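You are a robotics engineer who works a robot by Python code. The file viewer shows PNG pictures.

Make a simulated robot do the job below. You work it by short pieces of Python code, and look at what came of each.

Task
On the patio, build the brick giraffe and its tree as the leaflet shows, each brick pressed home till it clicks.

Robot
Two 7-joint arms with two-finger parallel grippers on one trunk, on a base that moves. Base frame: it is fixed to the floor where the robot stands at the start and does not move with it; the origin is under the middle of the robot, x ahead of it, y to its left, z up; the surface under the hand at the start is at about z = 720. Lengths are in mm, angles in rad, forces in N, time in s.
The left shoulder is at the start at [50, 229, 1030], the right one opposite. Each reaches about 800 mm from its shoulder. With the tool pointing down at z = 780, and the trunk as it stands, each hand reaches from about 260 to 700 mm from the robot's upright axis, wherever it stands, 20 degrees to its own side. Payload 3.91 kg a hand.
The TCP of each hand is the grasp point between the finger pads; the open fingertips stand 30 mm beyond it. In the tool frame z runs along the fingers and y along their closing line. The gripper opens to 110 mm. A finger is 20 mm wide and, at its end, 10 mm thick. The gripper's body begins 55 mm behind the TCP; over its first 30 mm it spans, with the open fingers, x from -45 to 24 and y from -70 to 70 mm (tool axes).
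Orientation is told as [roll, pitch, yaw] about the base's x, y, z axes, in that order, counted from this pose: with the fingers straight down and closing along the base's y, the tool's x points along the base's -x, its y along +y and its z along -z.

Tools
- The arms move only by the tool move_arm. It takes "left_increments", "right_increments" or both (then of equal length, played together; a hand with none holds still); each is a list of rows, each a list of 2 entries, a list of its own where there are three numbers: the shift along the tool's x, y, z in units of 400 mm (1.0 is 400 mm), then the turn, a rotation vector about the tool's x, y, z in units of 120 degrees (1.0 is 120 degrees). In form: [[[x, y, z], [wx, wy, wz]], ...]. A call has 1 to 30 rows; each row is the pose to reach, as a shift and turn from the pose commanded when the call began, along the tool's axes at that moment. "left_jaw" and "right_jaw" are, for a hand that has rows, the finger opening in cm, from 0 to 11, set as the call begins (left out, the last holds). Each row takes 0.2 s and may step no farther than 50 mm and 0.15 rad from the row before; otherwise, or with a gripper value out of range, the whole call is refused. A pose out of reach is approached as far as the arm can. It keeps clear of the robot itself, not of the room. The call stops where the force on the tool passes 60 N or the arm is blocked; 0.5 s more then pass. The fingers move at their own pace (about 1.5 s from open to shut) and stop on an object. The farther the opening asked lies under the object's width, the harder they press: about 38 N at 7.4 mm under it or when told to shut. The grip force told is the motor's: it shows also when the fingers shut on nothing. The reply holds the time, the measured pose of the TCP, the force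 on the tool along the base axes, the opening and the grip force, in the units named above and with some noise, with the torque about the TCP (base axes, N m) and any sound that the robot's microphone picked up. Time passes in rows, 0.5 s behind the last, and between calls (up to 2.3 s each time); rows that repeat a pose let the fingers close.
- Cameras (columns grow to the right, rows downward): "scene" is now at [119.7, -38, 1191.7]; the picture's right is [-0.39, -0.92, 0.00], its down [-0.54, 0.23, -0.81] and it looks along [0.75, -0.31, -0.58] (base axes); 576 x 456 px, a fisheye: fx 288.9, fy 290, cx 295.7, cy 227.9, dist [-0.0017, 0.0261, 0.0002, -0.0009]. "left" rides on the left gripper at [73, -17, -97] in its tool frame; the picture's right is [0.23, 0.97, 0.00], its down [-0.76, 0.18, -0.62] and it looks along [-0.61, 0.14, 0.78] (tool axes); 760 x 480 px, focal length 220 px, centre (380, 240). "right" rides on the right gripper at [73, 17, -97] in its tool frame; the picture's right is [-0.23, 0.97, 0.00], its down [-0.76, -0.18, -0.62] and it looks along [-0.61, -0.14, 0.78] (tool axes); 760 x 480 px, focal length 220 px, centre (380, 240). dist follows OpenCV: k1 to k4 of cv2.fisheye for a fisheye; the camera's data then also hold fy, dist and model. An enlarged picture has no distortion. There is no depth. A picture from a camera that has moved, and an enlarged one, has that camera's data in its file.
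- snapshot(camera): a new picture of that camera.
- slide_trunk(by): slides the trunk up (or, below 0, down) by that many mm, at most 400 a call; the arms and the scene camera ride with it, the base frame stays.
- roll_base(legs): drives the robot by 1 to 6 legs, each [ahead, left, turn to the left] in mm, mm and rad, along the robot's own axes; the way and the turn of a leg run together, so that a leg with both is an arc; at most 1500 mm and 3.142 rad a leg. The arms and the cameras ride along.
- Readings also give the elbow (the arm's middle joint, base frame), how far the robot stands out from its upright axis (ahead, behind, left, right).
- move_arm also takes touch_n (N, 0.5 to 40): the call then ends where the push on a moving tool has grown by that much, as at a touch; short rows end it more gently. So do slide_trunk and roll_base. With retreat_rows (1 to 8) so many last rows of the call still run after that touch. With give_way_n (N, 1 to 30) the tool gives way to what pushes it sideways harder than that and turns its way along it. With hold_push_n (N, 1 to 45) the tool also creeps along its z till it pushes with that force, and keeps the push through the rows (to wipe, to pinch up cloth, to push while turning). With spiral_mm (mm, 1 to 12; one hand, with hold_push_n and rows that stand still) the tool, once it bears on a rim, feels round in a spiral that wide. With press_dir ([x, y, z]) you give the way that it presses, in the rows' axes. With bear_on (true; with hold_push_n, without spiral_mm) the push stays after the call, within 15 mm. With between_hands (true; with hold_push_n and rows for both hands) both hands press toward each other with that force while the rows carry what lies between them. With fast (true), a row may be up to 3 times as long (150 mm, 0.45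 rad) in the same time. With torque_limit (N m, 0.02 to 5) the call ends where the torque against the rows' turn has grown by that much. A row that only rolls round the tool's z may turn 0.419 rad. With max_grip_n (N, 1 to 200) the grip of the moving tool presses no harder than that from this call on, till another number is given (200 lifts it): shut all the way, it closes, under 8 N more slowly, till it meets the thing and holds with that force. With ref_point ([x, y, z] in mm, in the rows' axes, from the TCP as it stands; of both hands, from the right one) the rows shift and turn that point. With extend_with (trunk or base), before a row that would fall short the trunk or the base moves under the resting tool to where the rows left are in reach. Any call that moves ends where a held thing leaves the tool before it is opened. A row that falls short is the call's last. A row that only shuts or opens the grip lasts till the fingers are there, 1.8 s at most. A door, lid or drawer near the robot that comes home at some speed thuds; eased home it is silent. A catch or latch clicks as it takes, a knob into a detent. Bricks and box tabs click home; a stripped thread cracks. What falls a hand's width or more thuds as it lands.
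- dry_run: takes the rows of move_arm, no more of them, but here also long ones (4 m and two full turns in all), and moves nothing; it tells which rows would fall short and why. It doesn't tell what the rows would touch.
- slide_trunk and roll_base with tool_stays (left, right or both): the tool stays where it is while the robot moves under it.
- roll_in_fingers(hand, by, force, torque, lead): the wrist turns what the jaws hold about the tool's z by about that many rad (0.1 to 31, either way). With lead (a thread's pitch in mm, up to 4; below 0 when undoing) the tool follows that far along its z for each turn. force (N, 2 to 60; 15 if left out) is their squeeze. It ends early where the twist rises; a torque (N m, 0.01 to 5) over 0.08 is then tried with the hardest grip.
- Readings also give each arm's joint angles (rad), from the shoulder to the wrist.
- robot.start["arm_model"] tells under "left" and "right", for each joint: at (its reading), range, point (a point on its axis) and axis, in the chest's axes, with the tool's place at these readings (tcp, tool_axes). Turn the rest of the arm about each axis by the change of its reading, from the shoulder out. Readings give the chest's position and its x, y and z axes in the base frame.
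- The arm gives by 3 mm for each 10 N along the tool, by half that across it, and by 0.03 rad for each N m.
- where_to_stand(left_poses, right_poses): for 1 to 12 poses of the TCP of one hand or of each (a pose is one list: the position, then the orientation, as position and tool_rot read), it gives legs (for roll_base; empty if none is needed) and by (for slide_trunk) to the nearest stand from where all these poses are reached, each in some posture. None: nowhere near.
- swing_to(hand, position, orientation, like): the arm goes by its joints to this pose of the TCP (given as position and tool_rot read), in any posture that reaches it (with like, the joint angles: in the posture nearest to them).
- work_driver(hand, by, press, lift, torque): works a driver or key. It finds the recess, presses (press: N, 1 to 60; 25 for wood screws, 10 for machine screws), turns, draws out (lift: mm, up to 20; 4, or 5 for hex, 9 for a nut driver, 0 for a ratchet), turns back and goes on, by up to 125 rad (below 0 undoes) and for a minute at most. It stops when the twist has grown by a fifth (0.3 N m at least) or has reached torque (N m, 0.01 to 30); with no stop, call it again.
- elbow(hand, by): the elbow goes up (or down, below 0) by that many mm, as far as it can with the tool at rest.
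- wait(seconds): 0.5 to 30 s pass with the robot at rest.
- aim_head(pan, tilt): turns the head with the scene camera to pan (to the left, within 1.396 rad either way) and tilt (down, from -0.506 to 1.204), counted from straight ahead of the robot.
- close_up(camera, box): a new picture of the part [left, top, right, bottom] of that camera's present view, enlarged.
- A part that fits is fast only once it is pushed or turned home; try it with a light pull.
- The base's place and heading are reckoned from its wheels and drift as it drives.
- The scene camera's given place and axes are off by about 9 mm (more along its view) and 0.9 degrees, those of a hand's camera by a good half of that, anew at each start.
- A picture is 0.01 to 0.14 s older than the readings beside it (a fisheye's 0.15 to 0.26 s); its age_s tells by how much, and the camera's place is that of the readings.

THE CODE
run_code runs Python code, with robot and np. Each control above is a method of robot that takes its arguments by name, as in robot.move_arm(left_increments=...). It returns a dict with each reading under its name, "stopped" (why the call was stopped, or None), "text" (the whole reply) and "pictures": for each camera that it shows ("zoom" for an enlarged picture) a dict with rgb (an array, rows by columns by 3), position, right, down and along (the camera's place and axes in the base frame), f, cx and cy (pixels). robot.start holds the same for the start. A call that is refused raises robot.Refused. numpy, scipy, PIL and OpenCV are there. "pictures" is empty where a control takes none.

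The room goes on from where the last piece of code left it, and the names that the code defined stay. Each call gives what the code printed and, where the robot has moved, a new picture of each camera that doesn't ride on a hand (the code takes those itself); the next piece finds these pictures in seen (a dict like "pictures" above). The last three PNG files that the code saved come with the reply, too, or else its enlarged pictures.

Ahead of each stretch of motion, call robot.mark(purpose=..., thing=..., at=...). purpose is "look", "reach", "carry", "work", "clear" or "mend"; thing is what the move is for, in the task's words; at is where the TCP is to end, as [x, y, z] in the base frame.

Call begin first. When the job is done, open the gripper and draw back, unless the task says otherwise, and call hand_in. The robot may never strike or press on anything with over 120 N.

Request:
begin()

```text
The code runs in /workdir/runs/start0.
time_s: 0.0
left_position: [492.1, 177.4, 945.7]
left_tool_rot: [0.001, 0.0, 0.0]
left_force: [0.0, -0.4, 0.0]
left_torque: [0.0, -0.02, -0.01]
left_gripper_width: 110.2
left_finger_force: 0.0
left_joint angles: [1.456, 0.588, -1.066, 1.58, 1.468, -2.011, 0.942]
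left_elbow: [320.9, 387.6, 1006.9]
right_position: [313.1, -475.2, 923.0]
right_tool_rot: [0.001, 0.0, -0.002]
right_force: [0.3, -0.6, -0.6]
right_torque: [0.0, 0.03, 0.03]
right_gripper_width: 110.1
right_finger_force: 0.1
right_joint angles: [0.522, 1.918, -0.48, 1.974, 1.873, -1.515, 0.229]
right_elbow: [15.0, -522.3, 1124.9]
trunk travel left (down, up): [-250.0, 253.0]
robot x, y, heading: [-2.1, -5.4, 0.005]
stands out: [541.0, 295.0, 460.0, 587.0]
chest position: [0.1, -0.2, 1031.2]
chest axes: [[1.0, 0.0, 0.0], [0.0, 1.0, 0.0], [0.0, 0.0, 1.0]]
head pan, tilt: [-0.398, 0.623]
at 0 s; pictures: scene
```

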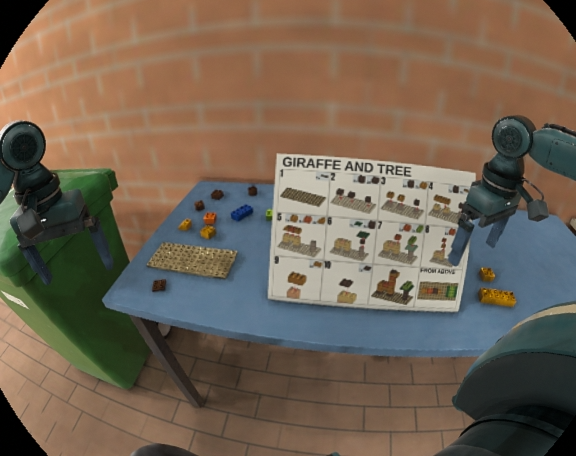

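```python
from PIL import Image
import cv2
def save(p,name):
    Image.fromarray(np.asarray(p['rgb']).astype(np.uint8)).save(name)
print(robot.start.keys())
print(robot.start['text'])
print({k:v for k,v in robot.start['pictures']['scene'].items() if k!='rgb'})
r=robot.close_up(camera='scene',box=[260,145,480,320]); z=r['pictures']['zoom']; print(z['rgb'].shape,{k:v for k,v in z.items() if k!='rgb'}); save(z,'leaf.png')
r=robot.close_up(camera='scene',box=[130,170,290,305]); z2=r['pictures']['zoom']; save(z2,'bricks.png')
print(r['text'])
```

```text
dict_keys(['stopped', 'text', 'time_s', 'left_position', 'left_tool_rot', 'left_force', 'left_torque', 'left_gripper_width', 'left_finger_force', 'left_joint angles', 'left_elbow', 'right_position', 'right_tool_rot', 'right_force', 'right_torque', 'right_gripper_width', 'right_finger_force', 'right_joint angles', 'right_elbow', 'trunk travel left (down, up)', 'robot x, y, heading', 'stands out', 'chest position', 'chest axes', 'head pan, tilt', 'pictures', 'arm_model'])
time_s: 0.0
left_position: [492.1, 177.4, 945.7]
left_tool_rot: [0.001, 0.0, 0.0]
left_force: [0.0, -0.4, 0.0]
left_torque: [0.0, -0.02, -0.01]
left_gripper_width: 110.2
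left_finger_force: 0.0
left_joint angles: [1.456, 0.588, -1.066, 1.58, 1.468, -2.011, 0.942]
left_elbow: [320.9, 387.6, 1006.9]
right_position: [313.1, -475.2, 923.0]
right_tool_rot: [0.001, 0.0, -0.002]
right_force: [0.3, -0.6, -0.6]
right_torque: [0.0, 0.03, 0.03]
right_gripper_width: 110.1
right_finger_force: 0.1
right_joint angles: [0.522, 1.918, -0.48, 1.974, 1.873, -1.515, 0.229]
right_elbow: [15.0, -522.3, 1124.9]
trunk travel left (down, up): [-250.0, 253.0]
robot x, y, heading: [-2.1, -5.4, 0.005]
stands out: [541.0, 295.0, 460.0, 587.0]
chest position: [0.1, -0.2, 1031.2]
chest axes: [[1.0, 0.0, 0.0], [0.0, 1.0, 0.0], [0.0, 0.0, 1.0]]
head pan, tilt: [-0.398, 0.623]
{'position': array([ 119.7,  -38. , 1191.7]), 'right': array([-0.3872, -0.922 ,  0.    ]), 'down': array([-0.5376,  0.2258, -0.8124]), 'along': array([ 0.749 , -0.3146, -0.5831]), 'f': 288.9, 'cx': 295.7, 'cy': 227.9, 'fy': 290.0, 'dist': array([-0.0017,  0.0261,  0.0002, -0.0009]), 'model': 'fisheye', 'age_s': 0.209}
(576, 576, 3) {'position': array([ 119.7,  -38. , 1191.7]), 'right': array([-0.3872, -0.922 ,  0.    ]), 'down': array([-0.5376,  0.2258, -0.8124]), 'along': array([ 0.749 , -0.3146, -0.5831]), 'f': 643.0, 'cx': 82.5, 'cy': 274.7, 'age_s': 0.209}
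3.11 times; it has an f, cx and cy of its own
at 0 s; pictures: leaf.png, bricks.png
```

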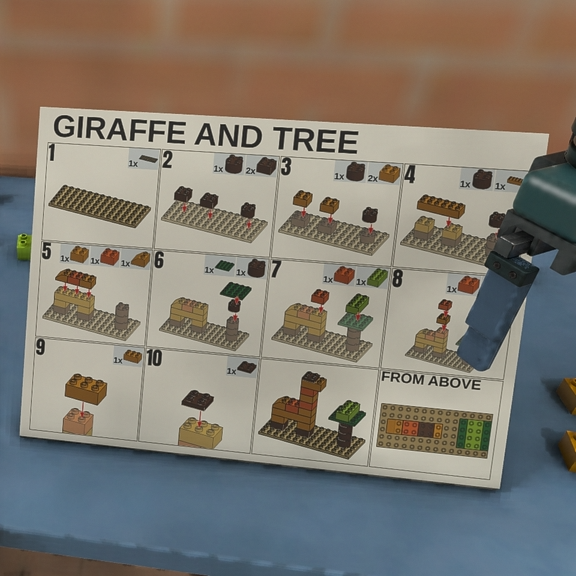

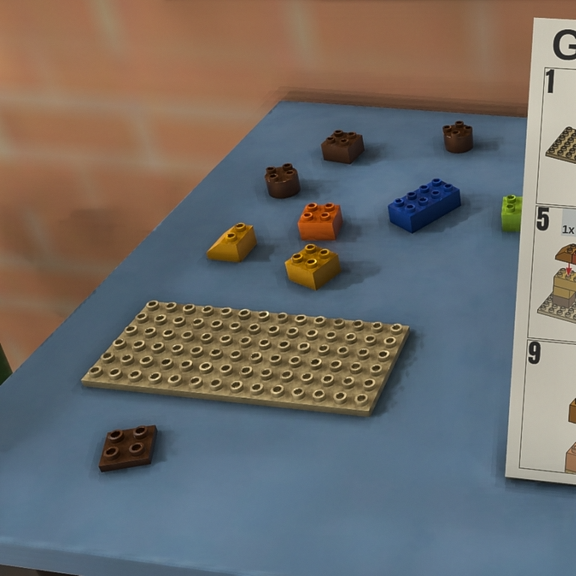

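```python
def cu(cam,box,name=None):
    r=robot.close_up(camera=cam,box=box); z=r['pictures']['zoom']
    if name: save(z,name)
    return z
a=cu('scene',[270,162,380,272],'a.png')
b=cu('scene',[365,165,475,275],'b.png')
c=cu('scene',[265,215,375,315],'c.png')
```

```text
at 0 s; pictures: a.png, b.png, c.png
```

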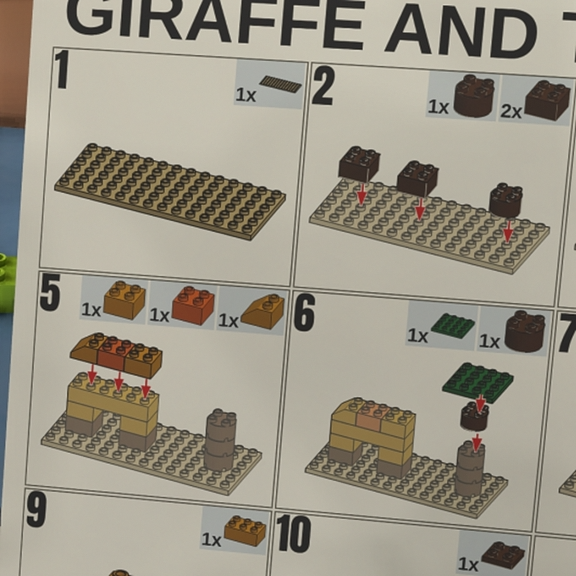

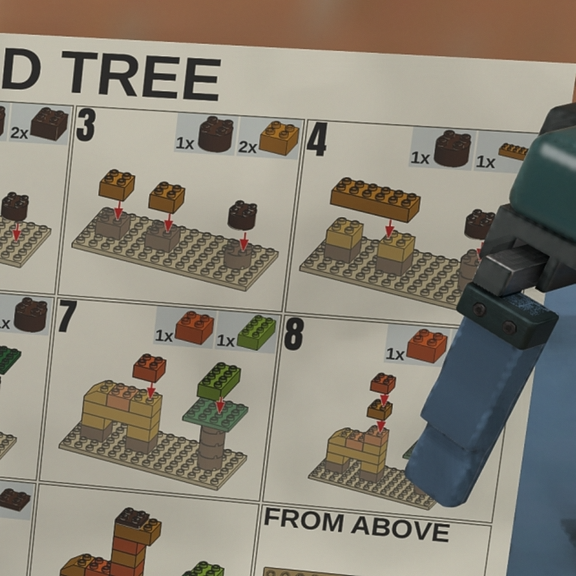

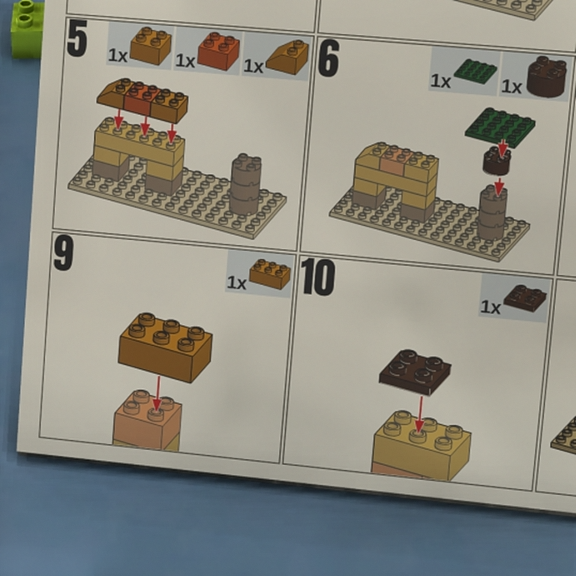

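```python
d=cu('scene',[365,225,465,320],'d.png')
L=robot.snapshot(camera='left')['pictures']['left']; save(L,'L.png')
R=robot.snapshot(camera='right')['pictures']['right']; save(R,'R.png')
print({k:v for k,v in L.items() if k!='rgb'});print({k:v for k,v in R.items() if k!='rgb'})
print(robot.start['arm_model'])
```

```text
{'position': array([ 420.5,  160.8, 1042. ]), 'right': array([-2.270e-01,  9.739e-01, -3.000e-04]), 'down': array([0.762 , 0.1778, 0.6227]), 'along': array([ 0.6065,  0.141 , -0.7825]), 'f': 220.4, 'cx': 380.0, 'cy': 240.0, 'age_s': 0.028}
{'position': array([ 240.8, -458.2, 1019.1]), 'right': array([ 2.279e-01,  9.737e-01, -2.000e-04]), 'down': array([ 0.7615, -0.1781,  0.6232]), 'along': array([ 0.6067, -0.1421, -0.7821]), 'f': 220.4, 'cx': 380.0, 'cy': 240.0, 'age_s': 0.035}
{'left': {'at': [1.45491, 0.5887, -1.0657, 1.57917, 1.46835, -2.0101, 0.943], 'range': [[-1.15192, 2.96706], [-0.40143, 2.56563], [-2.56563, 2.56563], [0.03491, 2.51327], [-2.86234, 2.86234], [-2.00713, 2.00713], [-3.00197, 3.00197]], 'point': [[50.0, 164.6, 0.0], [50.0, 229.0, 0.0], [126.8, 280.6, -8.9], [316.9, 386.6, -21.3], [384.5, 327.3, 17.7], [493.0, 177.8, 104.4], [493.0, 177.8, 49.4]], 'axis': [[0.0, -1.0, 0.0], [0.1156, 0.0, 0.9933], [-0.8261, -0.5553, 0.0961], [0.1658, -0.4024, -0.9003], [-0.5316, 0.7325, -0.4253], [-0.8093, -0.5874, 0.0], [0.0, 0.0, 1.0]], 'slides': [False, False, False, False, False, False, False], 'tcp': [493.0, 177.8, -85.6], 'tool_axes': [[-1.0, -0.0001, 0.0], [-0.0001, 1.0, 0.0], [0.0, 0.0, -1.0]]}, 'right': {'at': [0.52203, 1.91812, -0.48031, 1.97432, 1.87291, -1.51477, 0.22794], 'range': [[-1.15192, 2.96706], [-0.40143, 2.56563], [-2.56563, 2.56563], [0.03491, 2.51327], [-2.86234, 2.86234], [-2.00713, 2.00713], [-3.00197, 3.00197]], 'point':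 [[50.0, -164.6, 0.0], [50.0, -229.0, 0.0], [34.2, -316.4, 27.4], [17.1, -523.6, 92.8], [115.1, -520.6, 93.4], [313.6, -474.8, 82.1], [313.6, -474.8, 27.1]], 'axis': [[0.0, -1.0, 0.0], [-0.8668, 0.0, -0.4987], [-0.1698, -0.9403, 0.2951], [-0.0153, 0.3019, 0.9532], [0.9729, 0.2245, -0.0555], [0.2249, -0.9744, 0.0001], [0.0005, 0.0, -1.0]], 'slides': [False, False, False, False, False, False, False], 'tcp': [313.6, -474.8, -107.9], 'tool_axes': [[-1.0, 0.0011, -0.0005], [0.0011, 1.0, 0.0], [0.0005, 0.0, -1.0]]}}
at 0 s; pictures: d.png, L.png, R.png
```

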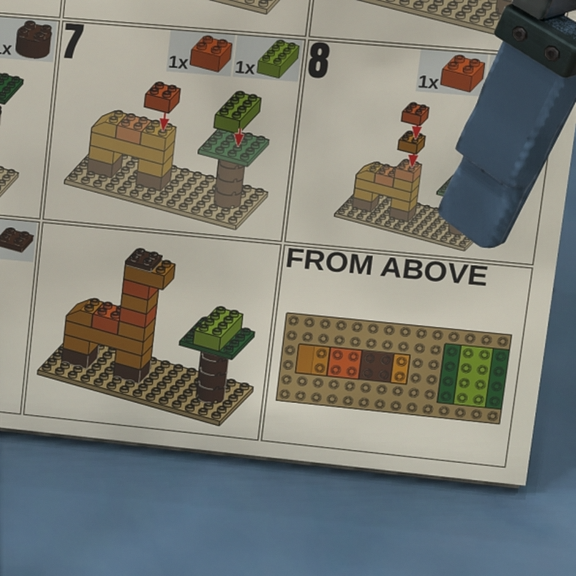

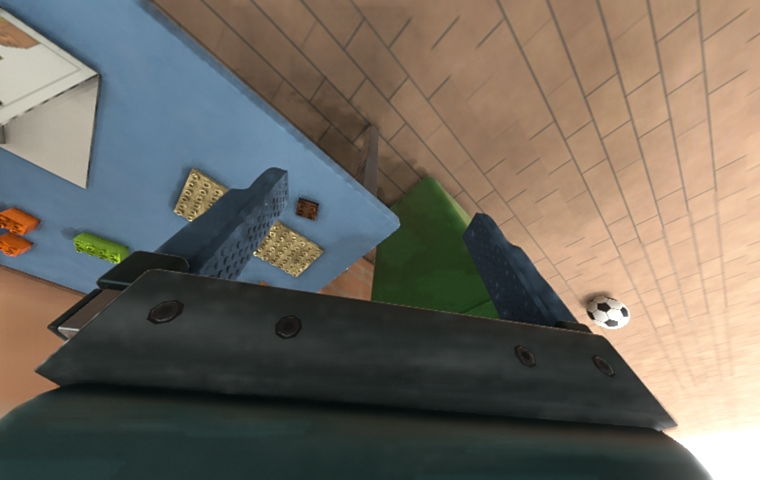

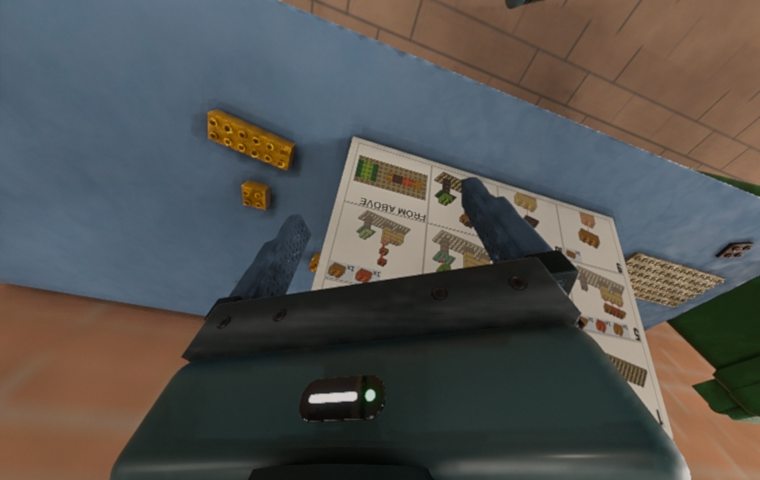

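```python
def ray(p,u,v):
    if p.get('model')=='fisheye':
        K=np.array([[p['f'],0,p['cx']],[0,p['fy'],p['cy']],[0,0,1.]])
        q=cv2.fisheye.undistortPoints(np.array([[[u,v]]],float),K,np.array(p['dist'],float))[0,0]
        x,y=q
    else:
        x=(u-p['cx'])/p['f']; y=(v-p['cy'])/p.get('fy',p['f'])
    d=x*np.array(p['right'])+y*np.array(p['down'])+np.array(p['along'])
    return d/np.linalg.norm(d)
def bp(p,u,v,z=720):
    d=ray(p,u,v); o=np.array(p['position']); return o+d*(z-o[2])/d[2]
def proj(p,X):
    X=np.atleast_2d(np.array(X,float))-np.array(p['position'])
    c=np.stack([X@np.array(p['right']),X@np.array(p['down']),X@np.array(p['along'])],1)
    if p.get('model')=='fisheye':
        K=np.array([[p['f'],0,p['cx']],[0,p['fy'],p['cy']],[0,0,1.]])
        return cv2.fisheye.projectPoints(c[None],np.zeros(3),np.zeros(3),K,np.array(p['dist'],float))[0][0]
    return np.stack([p['cx']+p['f']*c[:,0]/c[:,2],p['cy']+p.get('fy',p['f'])*c[:,1]/c[:,2]],1)
S=robot.start['pictures']['scene']
np.set_printoptions(precision=1,suppress=True)
for n,(u,v) in dict(tFL=(104,301),tBL=(203,179),tF=(300,345),tF2=(440,353),tB=(560,215),lfL=(268,299),lfR=(459,311),y26=(498,297),y22=(487,275)).items(): print(n,bp(S,u,v))
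for n,(u,v) in dict(p1=(82,382),p2=(372,412),p3=(410,326),p4=(150,302),brp=(128,450),sl=(232,250),y=(312,272),o=(320,225),rb=(282,186),bb=(342,152),rb2=(457,140),blue=(425,210),lime=(511,218)).items(): print(n,bp(z2,u,v,725))
e=cu('right',[320,130,450,290],'e.png')
f_=cu('scene',[415,268,465,312],'f.png')
g=cu('left',[0,130,180,310],'g.png')
```

```text
tFL [628.8 239.9 720. ]
tBL [1164.1  -86.2  720. ]
tF [ 380. -156.  720.]
tF2 [ 239.3 -389.2  720. ]
tB [  378.7 -1359.2   720. ]
lfL [ 510.5 -138.3  720. ]
lfR [ 296.1 -504.   720. ]
y26 [ 270.1 -635.2  720. ]
y22 [ 338.3 -671.9  720. ]
p1 [713.9 124.  725. ]
p2 [600.  -68.2 725. ]
p3 [ 682.8 -115.4  725. ]
p4 [796.2  75.9 725. ]
brp [628.9  92.5 725. ]
sl [847.6   7.  725. ]
y [786.5 -54.  725. ]
o [857.9 -72.  725. ]
rb [943.2 -48.2 725. ]
bb [ 989.4 -115.4  725. ]
rb2 [ 967.9 -234.5  725. ]
blue [ 845.2 -168.5  725. ]
lime [ 800.3 -239.7  725. ]
at 0 s; pictures: e.png, f.png, g.png
```

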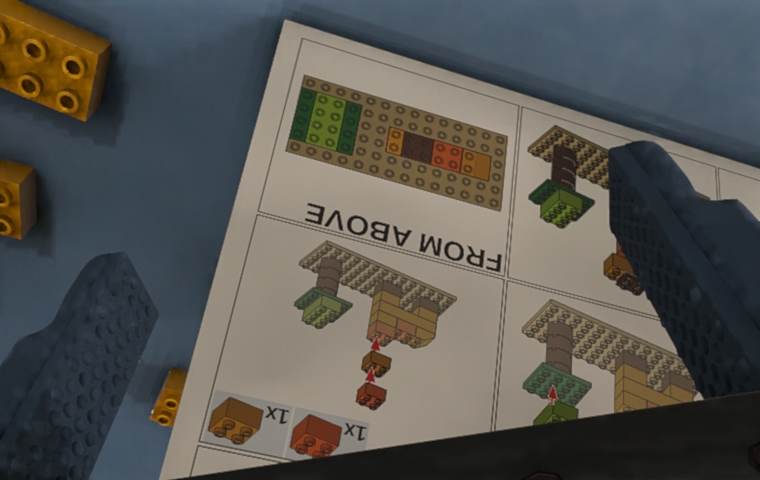

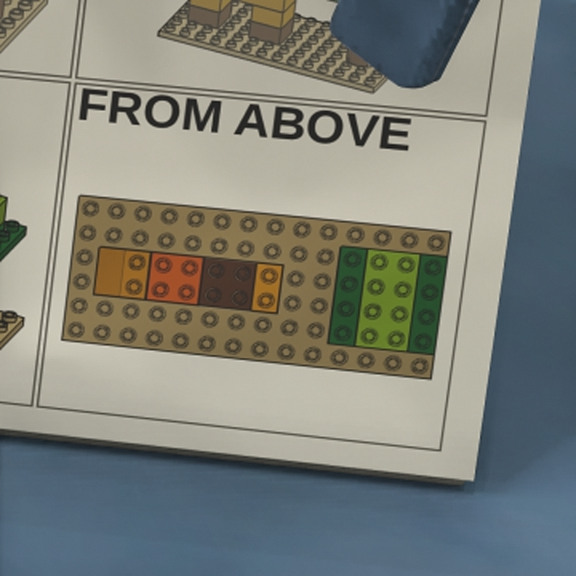

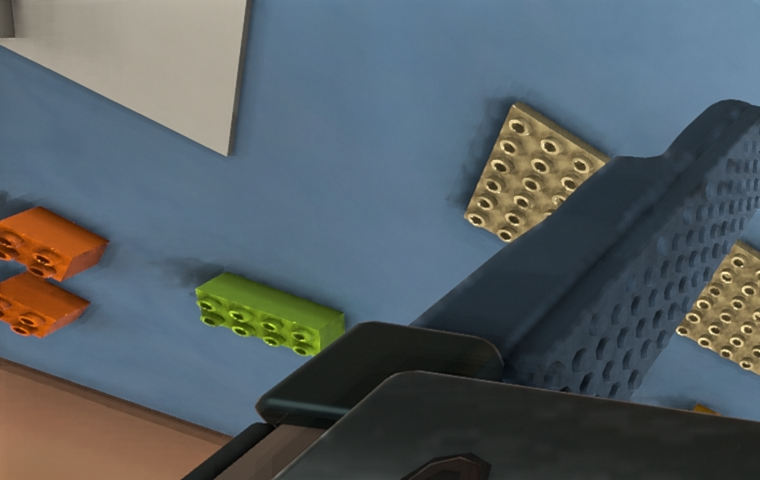

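```python
robot.mark(purpose='look',thing='bricks on the table',at=[313,-475,923])
r=robot.aim_head(pan=-1.05,tilt=0.62)
print(r['text'])
S2=robot.snapshot(camera='scene')['pictures']['scene']
print({k:v for k,v in S2.items() if k!='rgb'})
# leaflet geometry
for nm,(ub,vb),(ut,vt) in [('L',(268,299),(276,154)),('R',(459,311),(475,172))]:
    B=bp(S,ub,vb); d=ray(S,ut,vt); o=S['position']
    for s in np.arange(500,800,25):
        P=o+s*d; print(nm,s,P,round(np.linalg.norm(P-B)),(P-B)@np.array([.85,-.53,0]),(P-B)@np.array([.53,.85,0]))
print(bp(L,87,187),bp(L,101,74),bp(L,100,248,735),bp(L,20,220,735),bp(L,12,243,735))
print(bp(R,250,138,739),bp(R,256,195,739),bp(R,314,262,739))
```

```text
time_s: 1.4
left_position: [492.1, 177.4, 945.7]
left_tool_rot: [0.001, 0.0, 0.0]
left_force: [0.1, 0.3, 0.5]
left_torque: [0.0, 0.0, -0.04]
left_gripper_width: 110.2
left_finger_force: 0.1
left_joint angles: [1.456, 0.588, -1.066, 1.58, 1.468, -2.011, 0.942]
left_elbow: [320.9, 387.6, 1006.9]
right_position: [313.1, -475.2, 923.0]
right_tool_rot: [0.001, 0.0, -0.002]
right_force: [-0.1, 0.2, 0.9]
right_torque: [-0.01, -0.03, -0.03]
right_gripper_width: 110.1
right_finger_force: 0.1
right_joint angles: [0.522, 1.918, -0.48, 1.974, 1.873, -1.515, 0.229]
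right_elbow: [15.0, -522.3, 1124.9]
trunk travel left (down, up): [-250.0, 253.0]
robot x, y, heading: [-2.1, -5.4, 0.005]
stands out: [541.0, 295.0, 460.0, 587.0]
chest position: [0.1, -0.2, 1031.2]
chest axes: [[1.0, 0.0, 0.0], [0.0, 1.0, 0.0], [0.0, 0.0, 1.0]]
head pan, tilt: [-1.049, 0.618]
{'position': array([  78.2,  -85.2, 1192.1]), 'right': array([-0.9, -0.5,  0. ]), 'down': array([-0.3,  0.5, -0.8]), 'along': array([ 0.4, -0.7, -0.6]), 'f': 288.9, 'cx': 295.7, 'cy': 227.9, 'fy': 290.0, 'dist': array([-0.,  0.,  0., -0.]), 'model': 'fisheye', 'age_s': 0.222}
L 500 [ 562.  -187.2 1012.5] 301 69.66660549788786 -14.262324880439163
L 525 [ 584.1 -194.7 1003.6] 298 92.41914917912905 -8.8833222396636
L 550 [ 606.2 -202.1  994.6] 298 115.17169286037026 -3.5043195988880584
L 575 [ 628.4 -209.6  985.7] 299 137.92423654161144 1.874683041887508
L 600 [ 650.5 -217.1  976.7] 303 160.67678022285264 7.253685682663067
L 625 [ 672.6 -224.5  967.8] 308 183.42932390409385 12.632688323438616
L 650 [ 694.7 -232.   958.8] 316 206.18186758533503 18.011690964214175
L 675 [ 716.8 -239.5  949.8] 325 228.9344112665762 23.390693604989735
L 700 [ 738.9 -246.9  940.9] 336 251.6869549478174 28.769696245765285
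L 725 [ 761.  -254.4  931.9] 348 274.4394986290586 34.14869888654083
L 750 [ 783.2 -261.8  923. ] 362 297.1920423102998 39.52770152731642
L 775 [ 805.3 -269.3  914. ] 376 319.94458599154103 44.90670416809193
R 500 [ 355.  -449.2 1031.8] 322 21.0149755518322 77.78851603264025
R 525 [ 366.8 -469.7 1023.8] 314 41.91148595441088 66.54895796080261
R 550 [ 378.5 -490.3 1015.8] 307 62.80799635698956 55.30939988896496
R 575 [ 390.3 -510.9 1007.8] 303 83.70450675956833 44.069841817127305
R 600 [ 402.1 -531.4  999.8] 300 104.60101716214697 32.83028374528971
R 625 [ 413.8 -552.   991.8] 300 125.49752756472567 21.590725673452067
R 650 [ 425.6 -572.5  983.8] 302 146.39403796730446 10.351167601614362
R 675 [ 437.4 -593.1  975.8] 306 167.29054836988314 -0.8883904702232807
R 700 [ 449.1 -613.6  967.8] 311 188.18705877246182 -12.127948542060924
R 725 [ 460.9 -634.2  959.9] 319 209.08356917504054 -23.367506613898538
R 750 [ 472.7 -654.8  951.9] 328 229.98007957761922 -34.60706468573617
R 775 [ 484.4 -675.3  943.9] 339 250.8765899801979 -45.84662275757381
[ 671.  -252.6  720. ] [ 502.8 -154.7  720. ] [ 793.4 -279.7  735. ] [ 753.  -375.9  735. ] [ 815.8 -427.7  735. ]
[ 272.2 -624.1  739. ] [ 340.3 -659.5  739. ] [ 479.9 -633.9  739. ]
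at 1 s; pictures: scene
```

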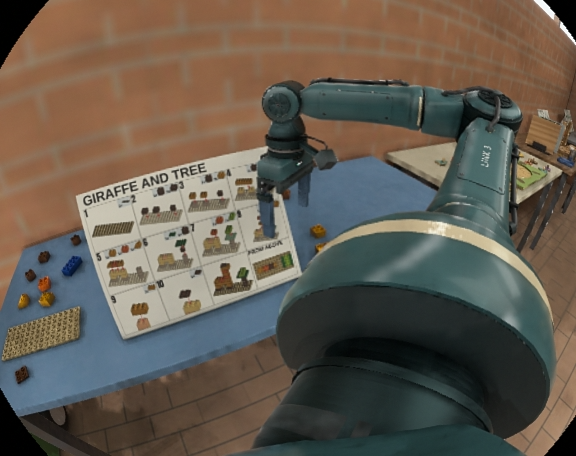

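```python
np.set_printoptions(precision=2,suppress=True)
r=robot.aim_head(pan=-0.15,tilt=1.15)
S3=robot.snapshot(camera='scene')['pictures']['scene']
for P in ([968,-234,755,0,0,-0.55],[989,-115,755,0,0,-0.55],[816,-428,755,0,0,-0.55],[698,4,760,0,0,-0.55]):
    print(P,robot.where_to_stand(left_poses=[P])['text'])
    print(P,robot.where_to_stand(right_poses=[P])['text'])
```

```text
[968, -234, 755, 0, 0, -0.55] legs: [[300.0, 75.0, 0.0], [0.0, 0.0, -1.571]]
by: -200.0
[968, -234, 755, 0, 0, -0.55] legs: [[300.0, 0.0, 0.0], [0.0, 0.0, 1.047]]
by: -200.0
[989, -115, 755, 0, 0, -0.55] legs: [[300.0, 75.0, 0.0], [0.0, 0.0, -1.571]]
by: -200.0
[989, -115, 755, 0, 0, -0.55] legs: [[300.0, 75.0, 0.0], [0.0, 0.0, 1.047]]
by: 0.0
[816, -428, 755, 0, 0, -0.55] legs: [[150.0, -150.0, 0.0], [0.0, 0.0, -1.571]]
by: -100.0
[816, -428, 755, 0, 0, -0.55] legs: [[225.0, -75.0, 0.0], [0.0, 0.0, 0.524]]
by: -200.0
[698, 4, 760, 0, 0, -0.55] legs: [[225.0, 0.0, 0.0]]
by: 0.0
[698, 4, 760, 0, 0, -0.55] legs: [[225.0, 0.0, 0.0]]
by: 0.0
at 3 s; pictures: scene
```

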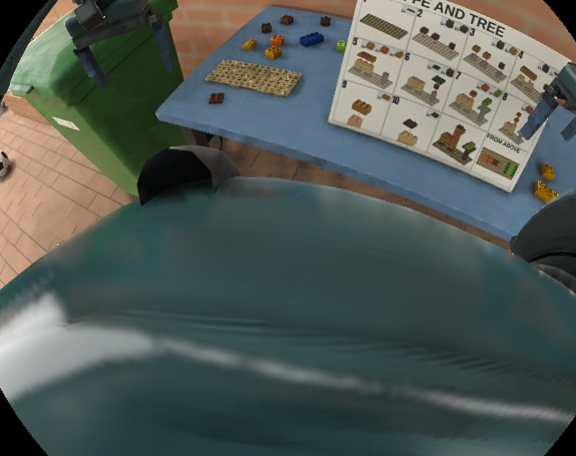

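```python
from scipy.spatial.transform import Rotation as Rot
TH=-0.557
NV=np.array([np.cos(TH),np.sin(TH),0]);TV=np.array([-np.sin(TH),np.cos(TH),0])
def nt(P): P=np.array(P,float); return np.array([P@NV,P@TV,P[2]])
def xy(n,t,z=720): return n*NV+t*TV+np.array([0,0,z])
for n,t in [(600,373),(750,373),(850,373),(950,314),(1000,0),(1100,0),(1200,0),(850,0),(566,-397)]:
    P=list(xy(n,t,755))+[0,0,-2.128]
    for k in ('left_poses','right_poses'):
        r=robot.where_to_stand(**{k:[P]})
        lg=r.get('legs')
        s=''
        if lg: 
            s=nt([sum(l[0] for l in lg),sum(l[1] for l in lg),0])[:2], round(sum(l[2] for l in lg)-TH,2)
        print(n,t,k,r['text'].replace('\n',' '),s)
h=cu('right',[470,0,600,60],'h.png')
i=cu('scene',[120,60,260,200],'i.png')
```

```text
600 373 left_poses legs: [[150.0, -75.0, 0.0], [0.0, 0.0, -0.262]] by: 0.0 (array([166.97,  15.63]), 0.3)
600 373 right_poses legs: [[225.0, 75.0, 0.0]] by: 0.0 (array([151.34, 182.61]), 0.56)
750 373 left_poses legs: [[225.0, -75.0, 0.0], [0.0, 0.0, -0.524]] by: 0.0 (array([230.64,  55.28]), 0.03)
750 373 right_poses legs: [[300.0, 150.0, 0.0]] by: 0.0 (array([175.36, 285.92]), 0.56)
850 373 left_poses legs: [[225.0, -75.0, 0.0], [0.0, 0.0, -1.047]] by: -100.0 (array([230.64,  55.28]), -0.49)
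850 373 right_poses legs: [[300.0, 150.0, 0.0], [0.0, 0.0, 0.524]] by: 0.0 (array([175.36, 285.92]), 1.08)
950 314 left_poses legs: [[300.0, 75.0, 0.0], [0.0, 0.0, -1.571]] by: -200.0 (array([215.01, 222.26]), -1.01)
950 314 right_poses legs: [[300.0, 0.0, 0.0], [0.0, 0.0, 1.047]] by: -200.0 (array([254.65, 158.59]), 1.6)
1000 0 left_poses legs: [[150.0, -150.0, 0.0], [0.0, 0.0, -1.571]] by: -100.0 (array([206.62, -48.03]), -1.01)
1000 0 right_poses legs: [[225.0, -150.0, 0.0], [0.0, 0.0, 1.047]] by: -200.0 (array([270.29,  -8.38]), 1.6)
1100 0 left_poses legs: None by: None 
1100 0 right_poses legs: None by: None 
1200 0 left_poses legs: None by: None 
1200 0 right_poses legs: None by: None 
850 0 left_poses legs: [[75.0, -300.0, 0.0], [0.0, 0.0, -1.047]] by: 0.0 (array([ 222.26, -215.01]), -0.49)
850 0 right_poses legs: [[300.0, 75.0, 0.0]] by: 0.0 (array([215.01, 222.26]), 0.56)
566 -397 left_poses legs: [[0.0, -450.0, 0.0]] by: 0.0 (array([ 237.89, -381.98]), 0.56)
566 -397 right_poses legs: [] by: 0.0
at 3 s; pictures: scene, h.png, i.png
```

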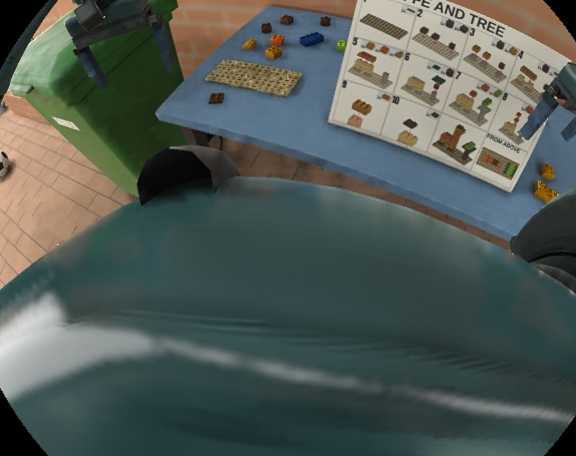

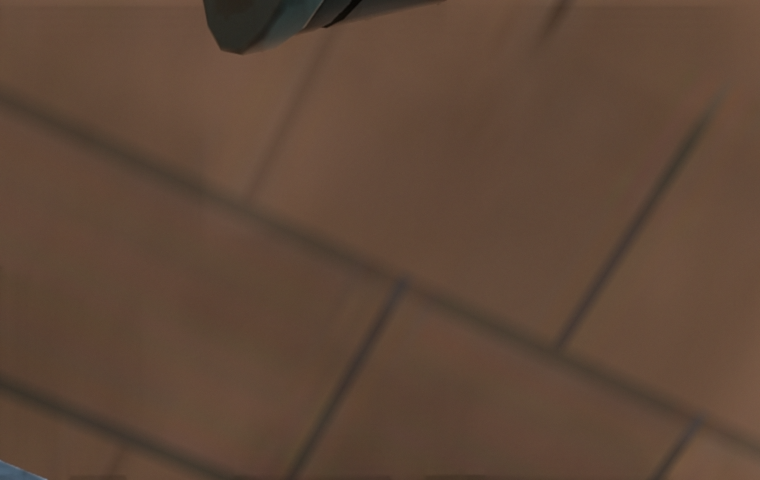

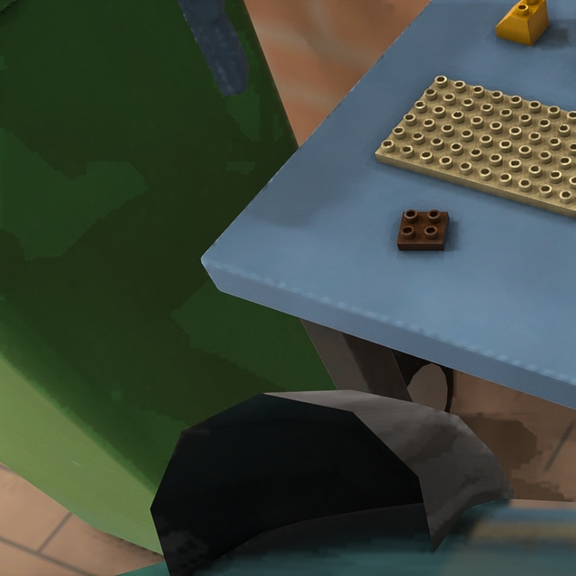

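```python
print('leg foot',nt(bp(S,200,404,0)),'leg top',nt(bp(S,143,322,690)))
print('bin foot',nt(bp(S,133,390,0)),nt(bp(S,160,335,0)))
print('bin from L',nt(bp(L,430,176,0)),nt(bp(L,378,200,0)),'legfoot',nt(bp(L,373,128,0)), 'corner',nt(bp(L,399,220,720)))
print('edge L',nt(bp(L,147,0,720)),nt(bp(L,280,110,720)),'edge R',nt(bp(R,280,0,720)),nt(bp(R,600,125,720)))
print('back edge R',nt(bp(R,0,284,720)),nt(bp(R,190,315,720)))
print('right end',nt(bp(S2,372,156,720)),nt(bp(S2,436,188,720)))
AM=robot.start['arm_model']
def fk(side,q,allp=False):
    m=AM[side]; R_=np.eye(3); p=np.zeros(3); pts=[];axs=[]
    for i in range(7):
        a=np.array(m['axis'][i]);a=a/np.linalg.norm(a); c=np.array(m['point'][i])
        pts.append(R_@c+p); axs.append(R_@a)
        Ri=Rot.from_rotvec(a*(q[i]-m['at'][i])).as_matrix()
        p=R_@(c-Ri@c)+p; R_=R_@Ri
    tcp=R_@np.array(m['tcp'])+p; Rt=R_@np.array(m['tool_axes']).T
    return (tcp,Rt,np.array(pts),np.array(axs)) if allp else (tcp,Rt)
R0=np.diag([-1.,1,-1])
def RofRPY(rpy): return Rot.from_euler('xyz',rpy).as_matrix()@R0
def ik(side,P,Rt,q0,it=200):
    q=np.array(q0,float); rg=np.array(AM[side]['range']); mid=rg.mean(1); hw=(rg[:,1]-rg[:,0])/2
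    for k in range(it):
        p,R_,pts,axs=fk(side,q,True)
        e=np.r_[(P-p)/300,Rot.from_matrix(Rt@R_.T).as_rotvec()]
        J=np.vstack([np.cross(axs,p-pts).T/300,axs.T])
        Ji=J.T@np.linalg.inv(J@J.T+1e-3*np.eye(6))
        g=-((q-mid)/hw)**3*0.3
        dq=Ji@e+(np.eye(7)-Ji@J)@g*(k<it-30)
        dq*=min(1,0.2/np.abs(dq).max())
        q=np.clip(q+dq,rg[:,0]+.02,rg[:,1]-.02)
    p,R_,pts,axs=fk(side,q,True)
    return q,np.linalg.norm(P-p),np.linalg.norm(Rot.from_matrix(Rt@R_.T).as_rotvec()),pts
def Rz(a): return Rot.from_euler('z',a).as_matrix()
def check(side,stand,n,t,z,yawrel):
    sn,st,hrel,cz=stand
    C=xy(sn,st,cz); H=Rz(TH+hrel)
    q,e,er,pts=ik(side,H.T@(xy(n,t,z)-C),H.T@RofRPY([0,0,TH+yawrel]),AM[side]['at'])
    return q,round(e,1),round(er,3),nt(H@pts[3]+C)
for stand in [(225,220,-0.8,1100),(240,230,-1.1,1100),(240,230,-1.1,1180),(240,300,-1.57,1130)]:
    print(stand)
    for tg in [(591,450,765,-1.571),(591,293,765,-1.571),(591,390,950,-1.571),(902,426,755,-1.571),(947,314,755,-1.571),(486,412,755,-1.571),(920,69,755,-1.571)]:
        print('  ',tg,check('left',stand,*tg))
```

```text
leg foot [451.74 490.49   0.  ] leg top [400.27 423.67 690.  ]
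bin foot [412.97 820.11   0.  ] [736.06 826.42   0.  ]
bin from L [400.91 834.51   0.  ] [674.97 746.72   0.  ] legfoot [444.34 488.19   0.  ] corner [398.24 531.86 720.  ]
edge L [401.21 158.17 720.  ] [393.83 300.82 720.  ] edge R [ 432.19 -364.71  720.  ] [415.03  12.27 720.  ]
back edge R [1034.46 -890.68  720.  ] [1034.   -540.21  720.  ]
right end [1033.86 -927.1   720.  ] [ 673.16 -953.93  720.  ]
(225, 220, -0.8, 1100)
   (591, 450, 765, -1.571) (array([ 0.02,  2.11, -1.41,  2.45,  0.46, -0.37,  0.45]), np.float64(0.0), np.float64(0.0), array([ 622.92,  536.11, 1241.32]))
   (591, 293, 765, -1.571) (array([ 0.15,  1.6 , -0.92,  2.49,  0.92, -1.12,  0.31]), np.float64(8.0), np.float64(0.02), array([ 655.77,  550.66, 1095.96]))
   (591, 390, 950, -1.571) (array([ 1.25,  2.47, -1.19,  2.49,  1.84, -1.42, -0.52]), np.float64(64.2), np.float64(0.194), array([ 423.24,  643.78, 1180.4 ]))
   (902, 426, 755, -1.571) (array([ 0.26,  1.53, -0.73,  1.3 ,  1.67, -1.1 , -1.04]), np.float64(0.0), np.float64(0.0), array([ 660.45,  544.3 , 1079.41]))
   (947, 314, 755, -1.571) (array([ 0.76,  1.17, -0.88,  1.06,  1.36, -1.36, -0.96]), np.float64(0.0), np.float64(0.0), array([ 695.77,  465.42, 1011.08]))
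   (486, 412, 755, -1.571) (array([-0.16,  1.87, -1.46,  2.49, -0.08, -0.83,  0.88]), np.float64(92.0), np.float64(0.201), array([ 650.38,  544.47, 1170.8 ]))
   (920, 69, 755, -1.571) (array([ 1.11,  0.58, -1.02,  0.69,  1.11, -1.45, -0.74]), np.float64(0.0), np.float64(0.0), array([706.68, 276.09, 989.93]))
(240, 230, -1.1, 1100)
   (591, 450, 765, -1.571) (array([-0.19,  2.02, -1.83,  2.43, -0.88, -0.55,  1.78]), np.float64(0.0), np.float64(0.0), array([ 730.43,  404.26, 1217.45]))
   (591, 293, 765, -1.571) (array([ 0.03,  1.94, -1.3 ,  2.49,  0.42, -0.74,  0.88]), np.float64(71.9), np.float64(0.156), array([ 731.77,  421.04, 1194.59]))
   (591, 390, 950, -1.571) (array([ 1.97,  2.55, -1.23,  2.49,  1.87, -1.99, -0.58]), np.float64(110.8), np.float64(0.211), array([ 531.66,  579.82, 1010.99]))
   (902, 426, 755, -1.571) (array([ 0.92,  1.94, -1.82,  1.46,  2.01, -0.78, -1.17]), np.float64(0.0), np.float64(0.0), array([ 695.21,  493.18, 1152.69]))
   (947, 314, 755, -1.571) (array([ 0.46,  1.72, -1.21,  1.33,  1.95, -0.89, -0.97]), np.float64(0.0), np.float64(0.0), array([ 740.14,  434.45, 1126.96]))
   (486, 412, 755, -1.571) (array([-0.43,  1.65, -1.71,  2.49, -0.67, -1.07,  1.45]), np.float64(52.6), np.float64(0.125), array([ 743.29,  430.84, 1105.3 ]))
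   (920, 69, 755, -1.571) (array([ 0.8 ,  1.15, -0.96,  1.19,  1.34, -1.37, -0.5 ]), np.float64(0.0), np.float64(0.0), array([ 762.83,  316.97, 1009.95]))
(240, 230, -1.1, 1180)
   (591, 450, 765, -1.571) (array([-0.28,  1.74, -1.65,  2.24, -0.67, -0.6 ,  1.67]), np.float64(0.0), np.float64(0.0), array([ 745.59,  422.71, 1211.46]))
   (591, 293, 765, -1.571) (array([-0.09,  1.62, -1.26,  2.41,  0.31, -0.81,  0.9 ]), np.float64(0.0), np.float64(0.0), array([ 746.24,  424.98, 1176.12]))
   (591, 390, 950, -1.571) (array([ 0.13,  2.55, -1.81,  2.49,  0.15, -0.09,  0.74]), np.float64(91.4), np.float64(0.132), array([ 620.1 ,  407.18, 1423.15]))
   (902, 426, 755, -1.571) (array([ 0.46,  1.7 , -1.69,  1.28,  2.42, -0.53, -1.41]), np.float64(0.0), np.float64(0.0), array([ 738.07,  439.79, 1196.68]))
   (947, 314, 755, -1.571) (array([ 0.01,  1.51, -0.82,  1.14,  1.91, -0.82, -1.01]), np.float64(0.0), np.float64(0.0), array([ 747.97,  416.84, 1145.54]))
   (486, 412, 755, -1.571) (array([-0.41,  1.43, -1.56,  2.37, -0.49, -1.  ,  1.38]), np.float64(0.0), np.float64(0.0), array([ 726.36,  449.74, 1121.68]))
   (920, 69, 755, -1.571) (array([ 0.66,  0.99, -0.84,  0.99,  1.23, -1.26, -0.59]), np.float64(0.0), np.float64(0.0), array([ 745.82,  293.44, 1043.47]))
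(240, 300, -1.57, 1130)
   (591, 450, 765, -1.571) (array([-0.59,  1.54, -1.84,  2.28, -1.04, -1.07,  2.27]), np.float64(0.0), np.float64(0.0), array([ 778.23,  271.38, 1108.13]))
   (591, 293, 765, -1.571) (array([-0.17,  1.83, -1.63,  2.49, -0.34, -0.75,  1.81]), np.float64(24.8), np.float64(0.054), array([ 773.99,  241.72, 1188.84]))
   (591, 390, 950, -1.571) (array([ 2.42,  2.55, -0.38,  2.45,  2.84, -1.99,  0.19]), np.float64(234.7), np.float64(1.057), array([649.12, 430.61, 952.39]))
   (902, 426, 755, -1.571) (array([ 1.63,  2.54, -2.18,  1.34,  1.66, -1.  , -1.21]), np.float64(0.0), np.float64(0.0), array([ 657.21,  496.12, 1104.91]))
   (947, 314, 755, -1.571) (array([ 1.73,  2.29, -2.18,  1.26,  1.62, -1.07, -1.01]), np.float64(0.0), np.float64(0.0), array([ 713.15,  437.7 , 1087.9 ]))
   (486, 412, 755, -1.571) (array([-0.63,  1.25, -1.67,  2.44, -0.75, -1.31,  1.85]), np.float64(0.0), np.float64(0.0), array([ 757.12,  320.24, 1037.12]))
   (920, 69, 755, -1.571) (array([ 0.34,  1.66, -1.19,  1.24,  2.04, -0.82, -0.59]), np.float64(0.0), np.float64(0.0), array([ 779.46,  246.89, 1142.51]))
at 3 s; pictures: none, as the robot has not moved
```

```python
ST={}
def upd(r):
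    for k,v in r.items():
        if k not in('pictures','text'): ST[k]=v
    return r
def leg_to(n,t,hrel):
    x,y,h=ST['robot x, y, heading']
    D=Rz(-h)@(xy(n,t,0)-np.array([x,y,0])); ph=TH+hrel-h
    k=1 if abs(ph)<1e-4 else (ph/2)/np.sin(ph/2)
    v=Rz(-ph/2)@D*k
    return [float(v[0]),float(v[1]),float(ph)]
upd(robot.start)
stand=(230,160,-0.6,1180)
for tg in [(591,450,765,-1.571),(591,293,765,-1.571),(591,293,860,-1.571),(902,426,755,-1.571),(902,426,755,-0.8),(947,314,755,-1.571),(827,459,755,-1.571)]:
    print('  ',tg,check('left',stand,*tg))
robot.mark(purpose='reach',thing='brown 2x2 brick',at=[float(v) for v in xy(902,426,755)])
r=upd(robot.slide_trunk(by=150)); print(r['text'])
lg=leg_to(225,160,-0.6); print(lg)
r=upd(robot.roll_base(legs=[lg])); print(r['text'])
r=upd(robot.aim_head(pan=0.6,tilt=0.85))
print(nt(list(ST['robot x, y, heading'][:2])+[0]),ST['robot x, y, heading'][2]-TH)
L1=robot.snapshot(camera='left')['pictures']['left']; save(L1,'L.png')
```

```text
(591, 450, 765, -1.571) (array([-0.03,  1.8 , -1.24,  2.16,  0.71, -0.46,  0.02]), np.float64(0.0), np.float64(0.0), array([ 579.97,  569.3 , 1230.79]))
   (591, 293, 765, -1.571) (array([ 0.17,  1.36, -1.04,  2.26,  0.78, -1.11,  0.05]), np.float64(0.0), np.float64(0.0), array([ 589.22,  555.1 , 1102.35]))
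   (591, 293, 860, -1.571) (array([ 0.21,  1.58, -0.86,  2.49,  1.03, -1.19,  0.05]), np.float64(0.3), np.float64(0.001), array([ 588.32,  568.15, 1171.22]))
   (902, 426, 755, -1.571) (array([ 0.53,  1.08, -0.73,  0.93,  1.3 , -1.22, -1.28]), np.float64(0.0), np.float64(0.0), array([ 628.32,  489.17, 1052.34]))
   (902, 426, 755, -0.8) (array([ 0.52,  1.08, -0.7 ,  0.93,  1.29, -1.23, -0.51]), np.float64(0.0), np.float64(0.0), array([ 627.42,  488.78, 1050.24]))
   (947, 314, 755, -1.571) (array([ 0.85,  0.76, -0.79,  0.6 ,  1.09, -1.29, -1.27]), np.float64(0.0), np.float64(0.0), array([ 668.96,  382.96, 1036.39]))
   (827, 459, 755, -1.571) (array([ 0.17,  1.37, -0.72,  1.32,  1.49, -1.  , -1.11]), np.float64(0.0), np.float64(0.0), array([ 593.42,  553.76, 1108.92]))
time_s: 5.4
left_position: [492.5, 177.5, 1093.8]
left_tool_rot: [0.001, 0.0, 0.0]
left_force: [-0.8, 0.0, 0.0]
left_torque: [0.0, -0.03, 0.0]
left_gripper_width: 110.2
left_finger_force: 0.1
left_joint angles: [1.457, 0.586, -1.063, 1.578, 1.47, -2.014, 0.942]
left_elbow: [317.8, 388.0, 1156.1]
right_position: [314.2, -474.0, 1071.4]
right_tool_rot: [0.001, 0.0, 0.0]
right_force: [-1.2, -0.8, 0.5]
right_torque: [0.0, -0.02, -0.02]
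right_gripper_width: 110.1
right_finger_force: 0.1
right_joint angles: [0.518, 1.92, -0.473, 1.972, 1.876, -1.52, 0.227]
right_elbow: [15.8, -524.1, 1270.3]
trunk travel left (down, up): [-400.0, 103.0]
robot x, y, heading: [-2.1, -5.4, 0.005]
stands out: [541.0, 295.0, 459.0, 587.0]
chest position: [1.2, -1.2, 1176.2]
chest axes: [[1.0, 0.0, -0.0001], [0.0, 1.0, 0.0], [0.0001, 0.0, 1.0]]
head pan, tilt: [-0.152, 1.15]
[233.66544660021236, 179.86837268540114, -1.162]
time_s: 12.7
left_position: [646.8, -286.7, 1095.0]
left_tool_rot: [-0.001, -0.001, -1.028]
left_force: [0.3, 0.1, -0.6]
left_torque: [0.04, 0.02, 0.02]
left_gripper_width: 110.2
left_finger_force: 0.0
left_joint angles: [1.459, 0.586, -1.063, 1.576, 1.47, -2.016, 0.942]
left_elbow: [737.4, -28.7, 1156.2]
right_position: [-4.8, -471.1, 1072.7]
right_tool_rot: [0.0, -0.001, -1.027]
right_force: [-1.0, 0.0, 0.8]
right_torque: [-0.01, 0.0, 0.03]
right_gripper_width: 110.1
right_finger_force: 0.1
right_joint angles: [0.52, 1.92, -0.471, 1.97, 1.878, -1.52, 0.227]
right_elbow: [-200.6, -245.3, 1270.5]
trunk travel left (down, up): [-398.0, 105.0]
robot x, y, heading: [242.4, 39.4, -1.023]
stands out: [541.0, 295.0, 459.0, 587.0]
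chest position: [239.9, 44.6, 1177.0]
chest axes: [[0.5171, -0.8559, 0.0], [0.8559, 0.5171, 0.0], [0.0, 0.0, 1.0]]
head pan, tilt: [-0.152, 1.15]
stops so far: 1
stopped in leg 1: the robot was blocked (the scanner: something stands in the base's way); the commanded pose is now the measured one
[184.93 161.59   0.  ] -0.46599999999999986
at 14 s; pictures: scene, L.png
```

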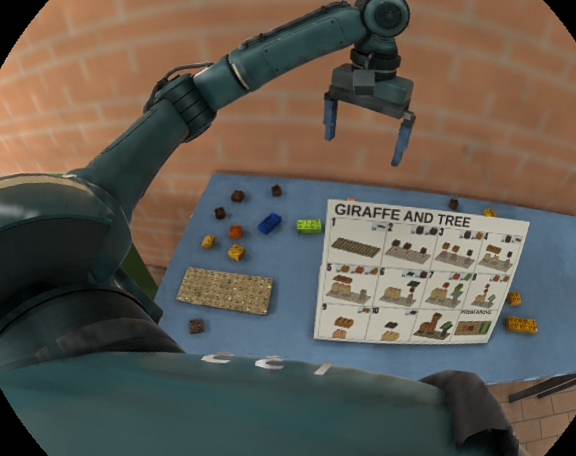

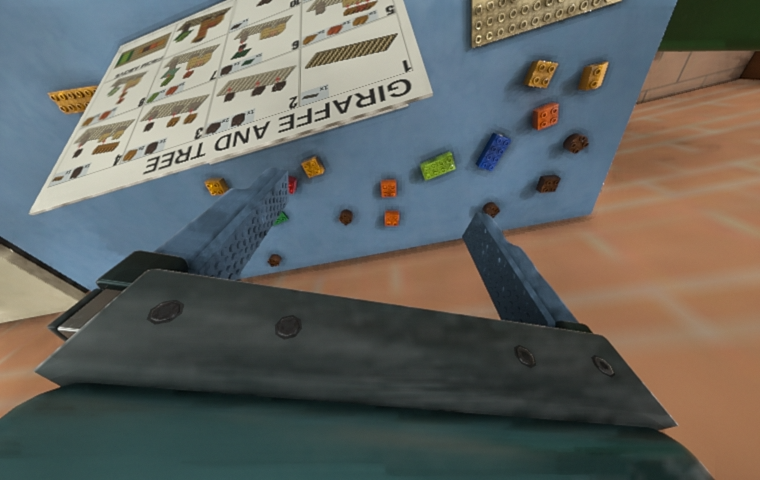

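```python
Sc1=seen['scene']
A1=cu('left',[190,130,410,280],'a.png')
A2=cu('left',[400,40,620,230],'b.png')
A3=cu('scene',[420,170,560,345],'c.png')
```

```text
at 14 s; pictures: a.png, b.png, c.png
```

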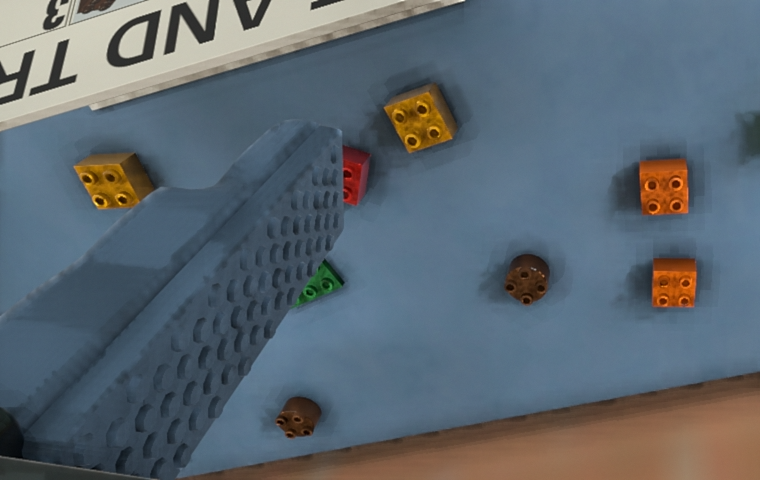

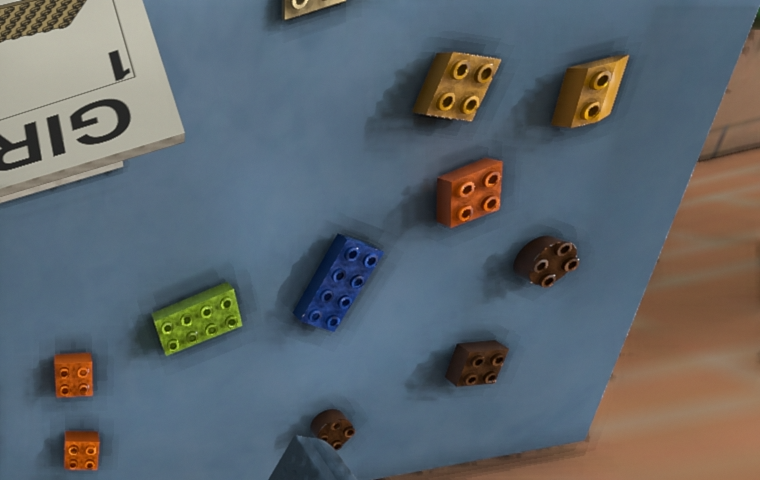

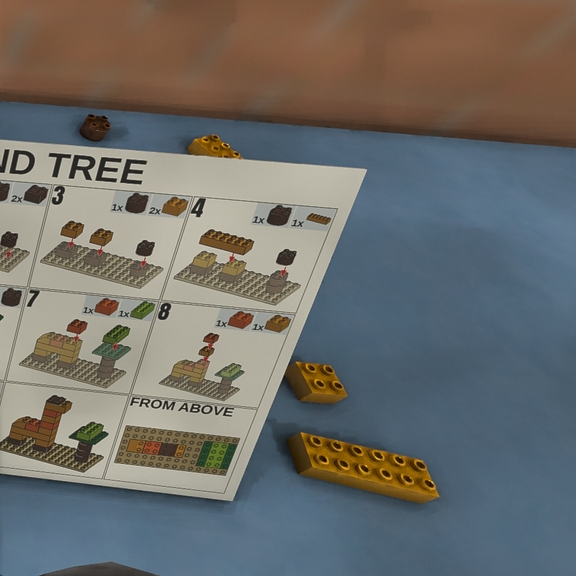

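```python
B={}
for nm,p,(u,v) in [('y_c',A1,(107,187)),('y_b',A1,(420,124)),('red',A1,(345,185)),('green',A1,(320,285)),('r4',A1,(296,423)),('r3',A1,(527,285)),('o2',A1,(664,195)),('o3',A1,(674,291)),
  ('y_a',A2,(466,87)),('slope',A2,(598,93)),('o1',A2,(478,194)),('r1',A2,(553,263)),('b1',A2,(485,367)),('r2',A2,(337,430)),('blue',A2,(343,285)),('lime',A2,(200,323)),
  ('r4s',A3,(96,121)),('y23',A3,(218,148)),('y_d',A3,(320,378)),('y26',A3,(367,459))]:
    B[nm]=nt(bp(p,u,v,741)); print(nm,B[nm])
for uv in [(433,96),(30,214)]: print('leaf top',nt(bp(L1,*uv,980)))
print('support',nt(bp(A2,124,166,720)),nt(bp(A1,92,110,720)))
print('back',nt(bp(L1,592,215,720)),nt(bp(L1,250,275,720)))
a=cu('scene',[325,215,425,305],'a.png')
b=cu('scene',[420,220,520,310],'b.png')
c=cu('scene',[170,245,290,345],'c.png')
```

```text
y_c [ 748.87 -289.2   741.  ]
y_b [759.47 -61.   741.  ]
red [ 786.65 -129.19  741.  ]
green [ 856.53 -187.63  741.  ]
r4 [ 983.46 -282.86  741.  ]
r3 [894.05 -34.83 741.  ]
o2 [846.27  82.22 741.  ]
o3 [926.03  72.53 741.  ]
y_a [704.61 373.14 741.  ]
slope [728.48 457.17 741.  ]
o1 [772.93 394.49 741.  ]
r1 [837.57 460.99 741.  ]
b1 [917.85 430.16 741.  ]
r2 [953.21 310.55 741.  ]
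blue [816.32 305.65 741.  ]
lime [820.14 194.06 741.  ]
r4s [ 975.33 -269.46  741.  ]
y23 [ 943.02 -409.2   741.  ]
y_d [ 630.04 -383.59  741.  ]
y26 [ 555.34 -386.96  741.  ]
leaf top [657.51 152.72 980.  ]
leaf top [ 661.72 -297.15  980.  ]
support [698.53 152.86 720.  ] [ 704.18 -279.21  720.  ]
back [1042.22  561.82  720.  ] [1032.59 -403.47  720.  ]
at 14 s; pictures: a.png, b.png, c.png
```

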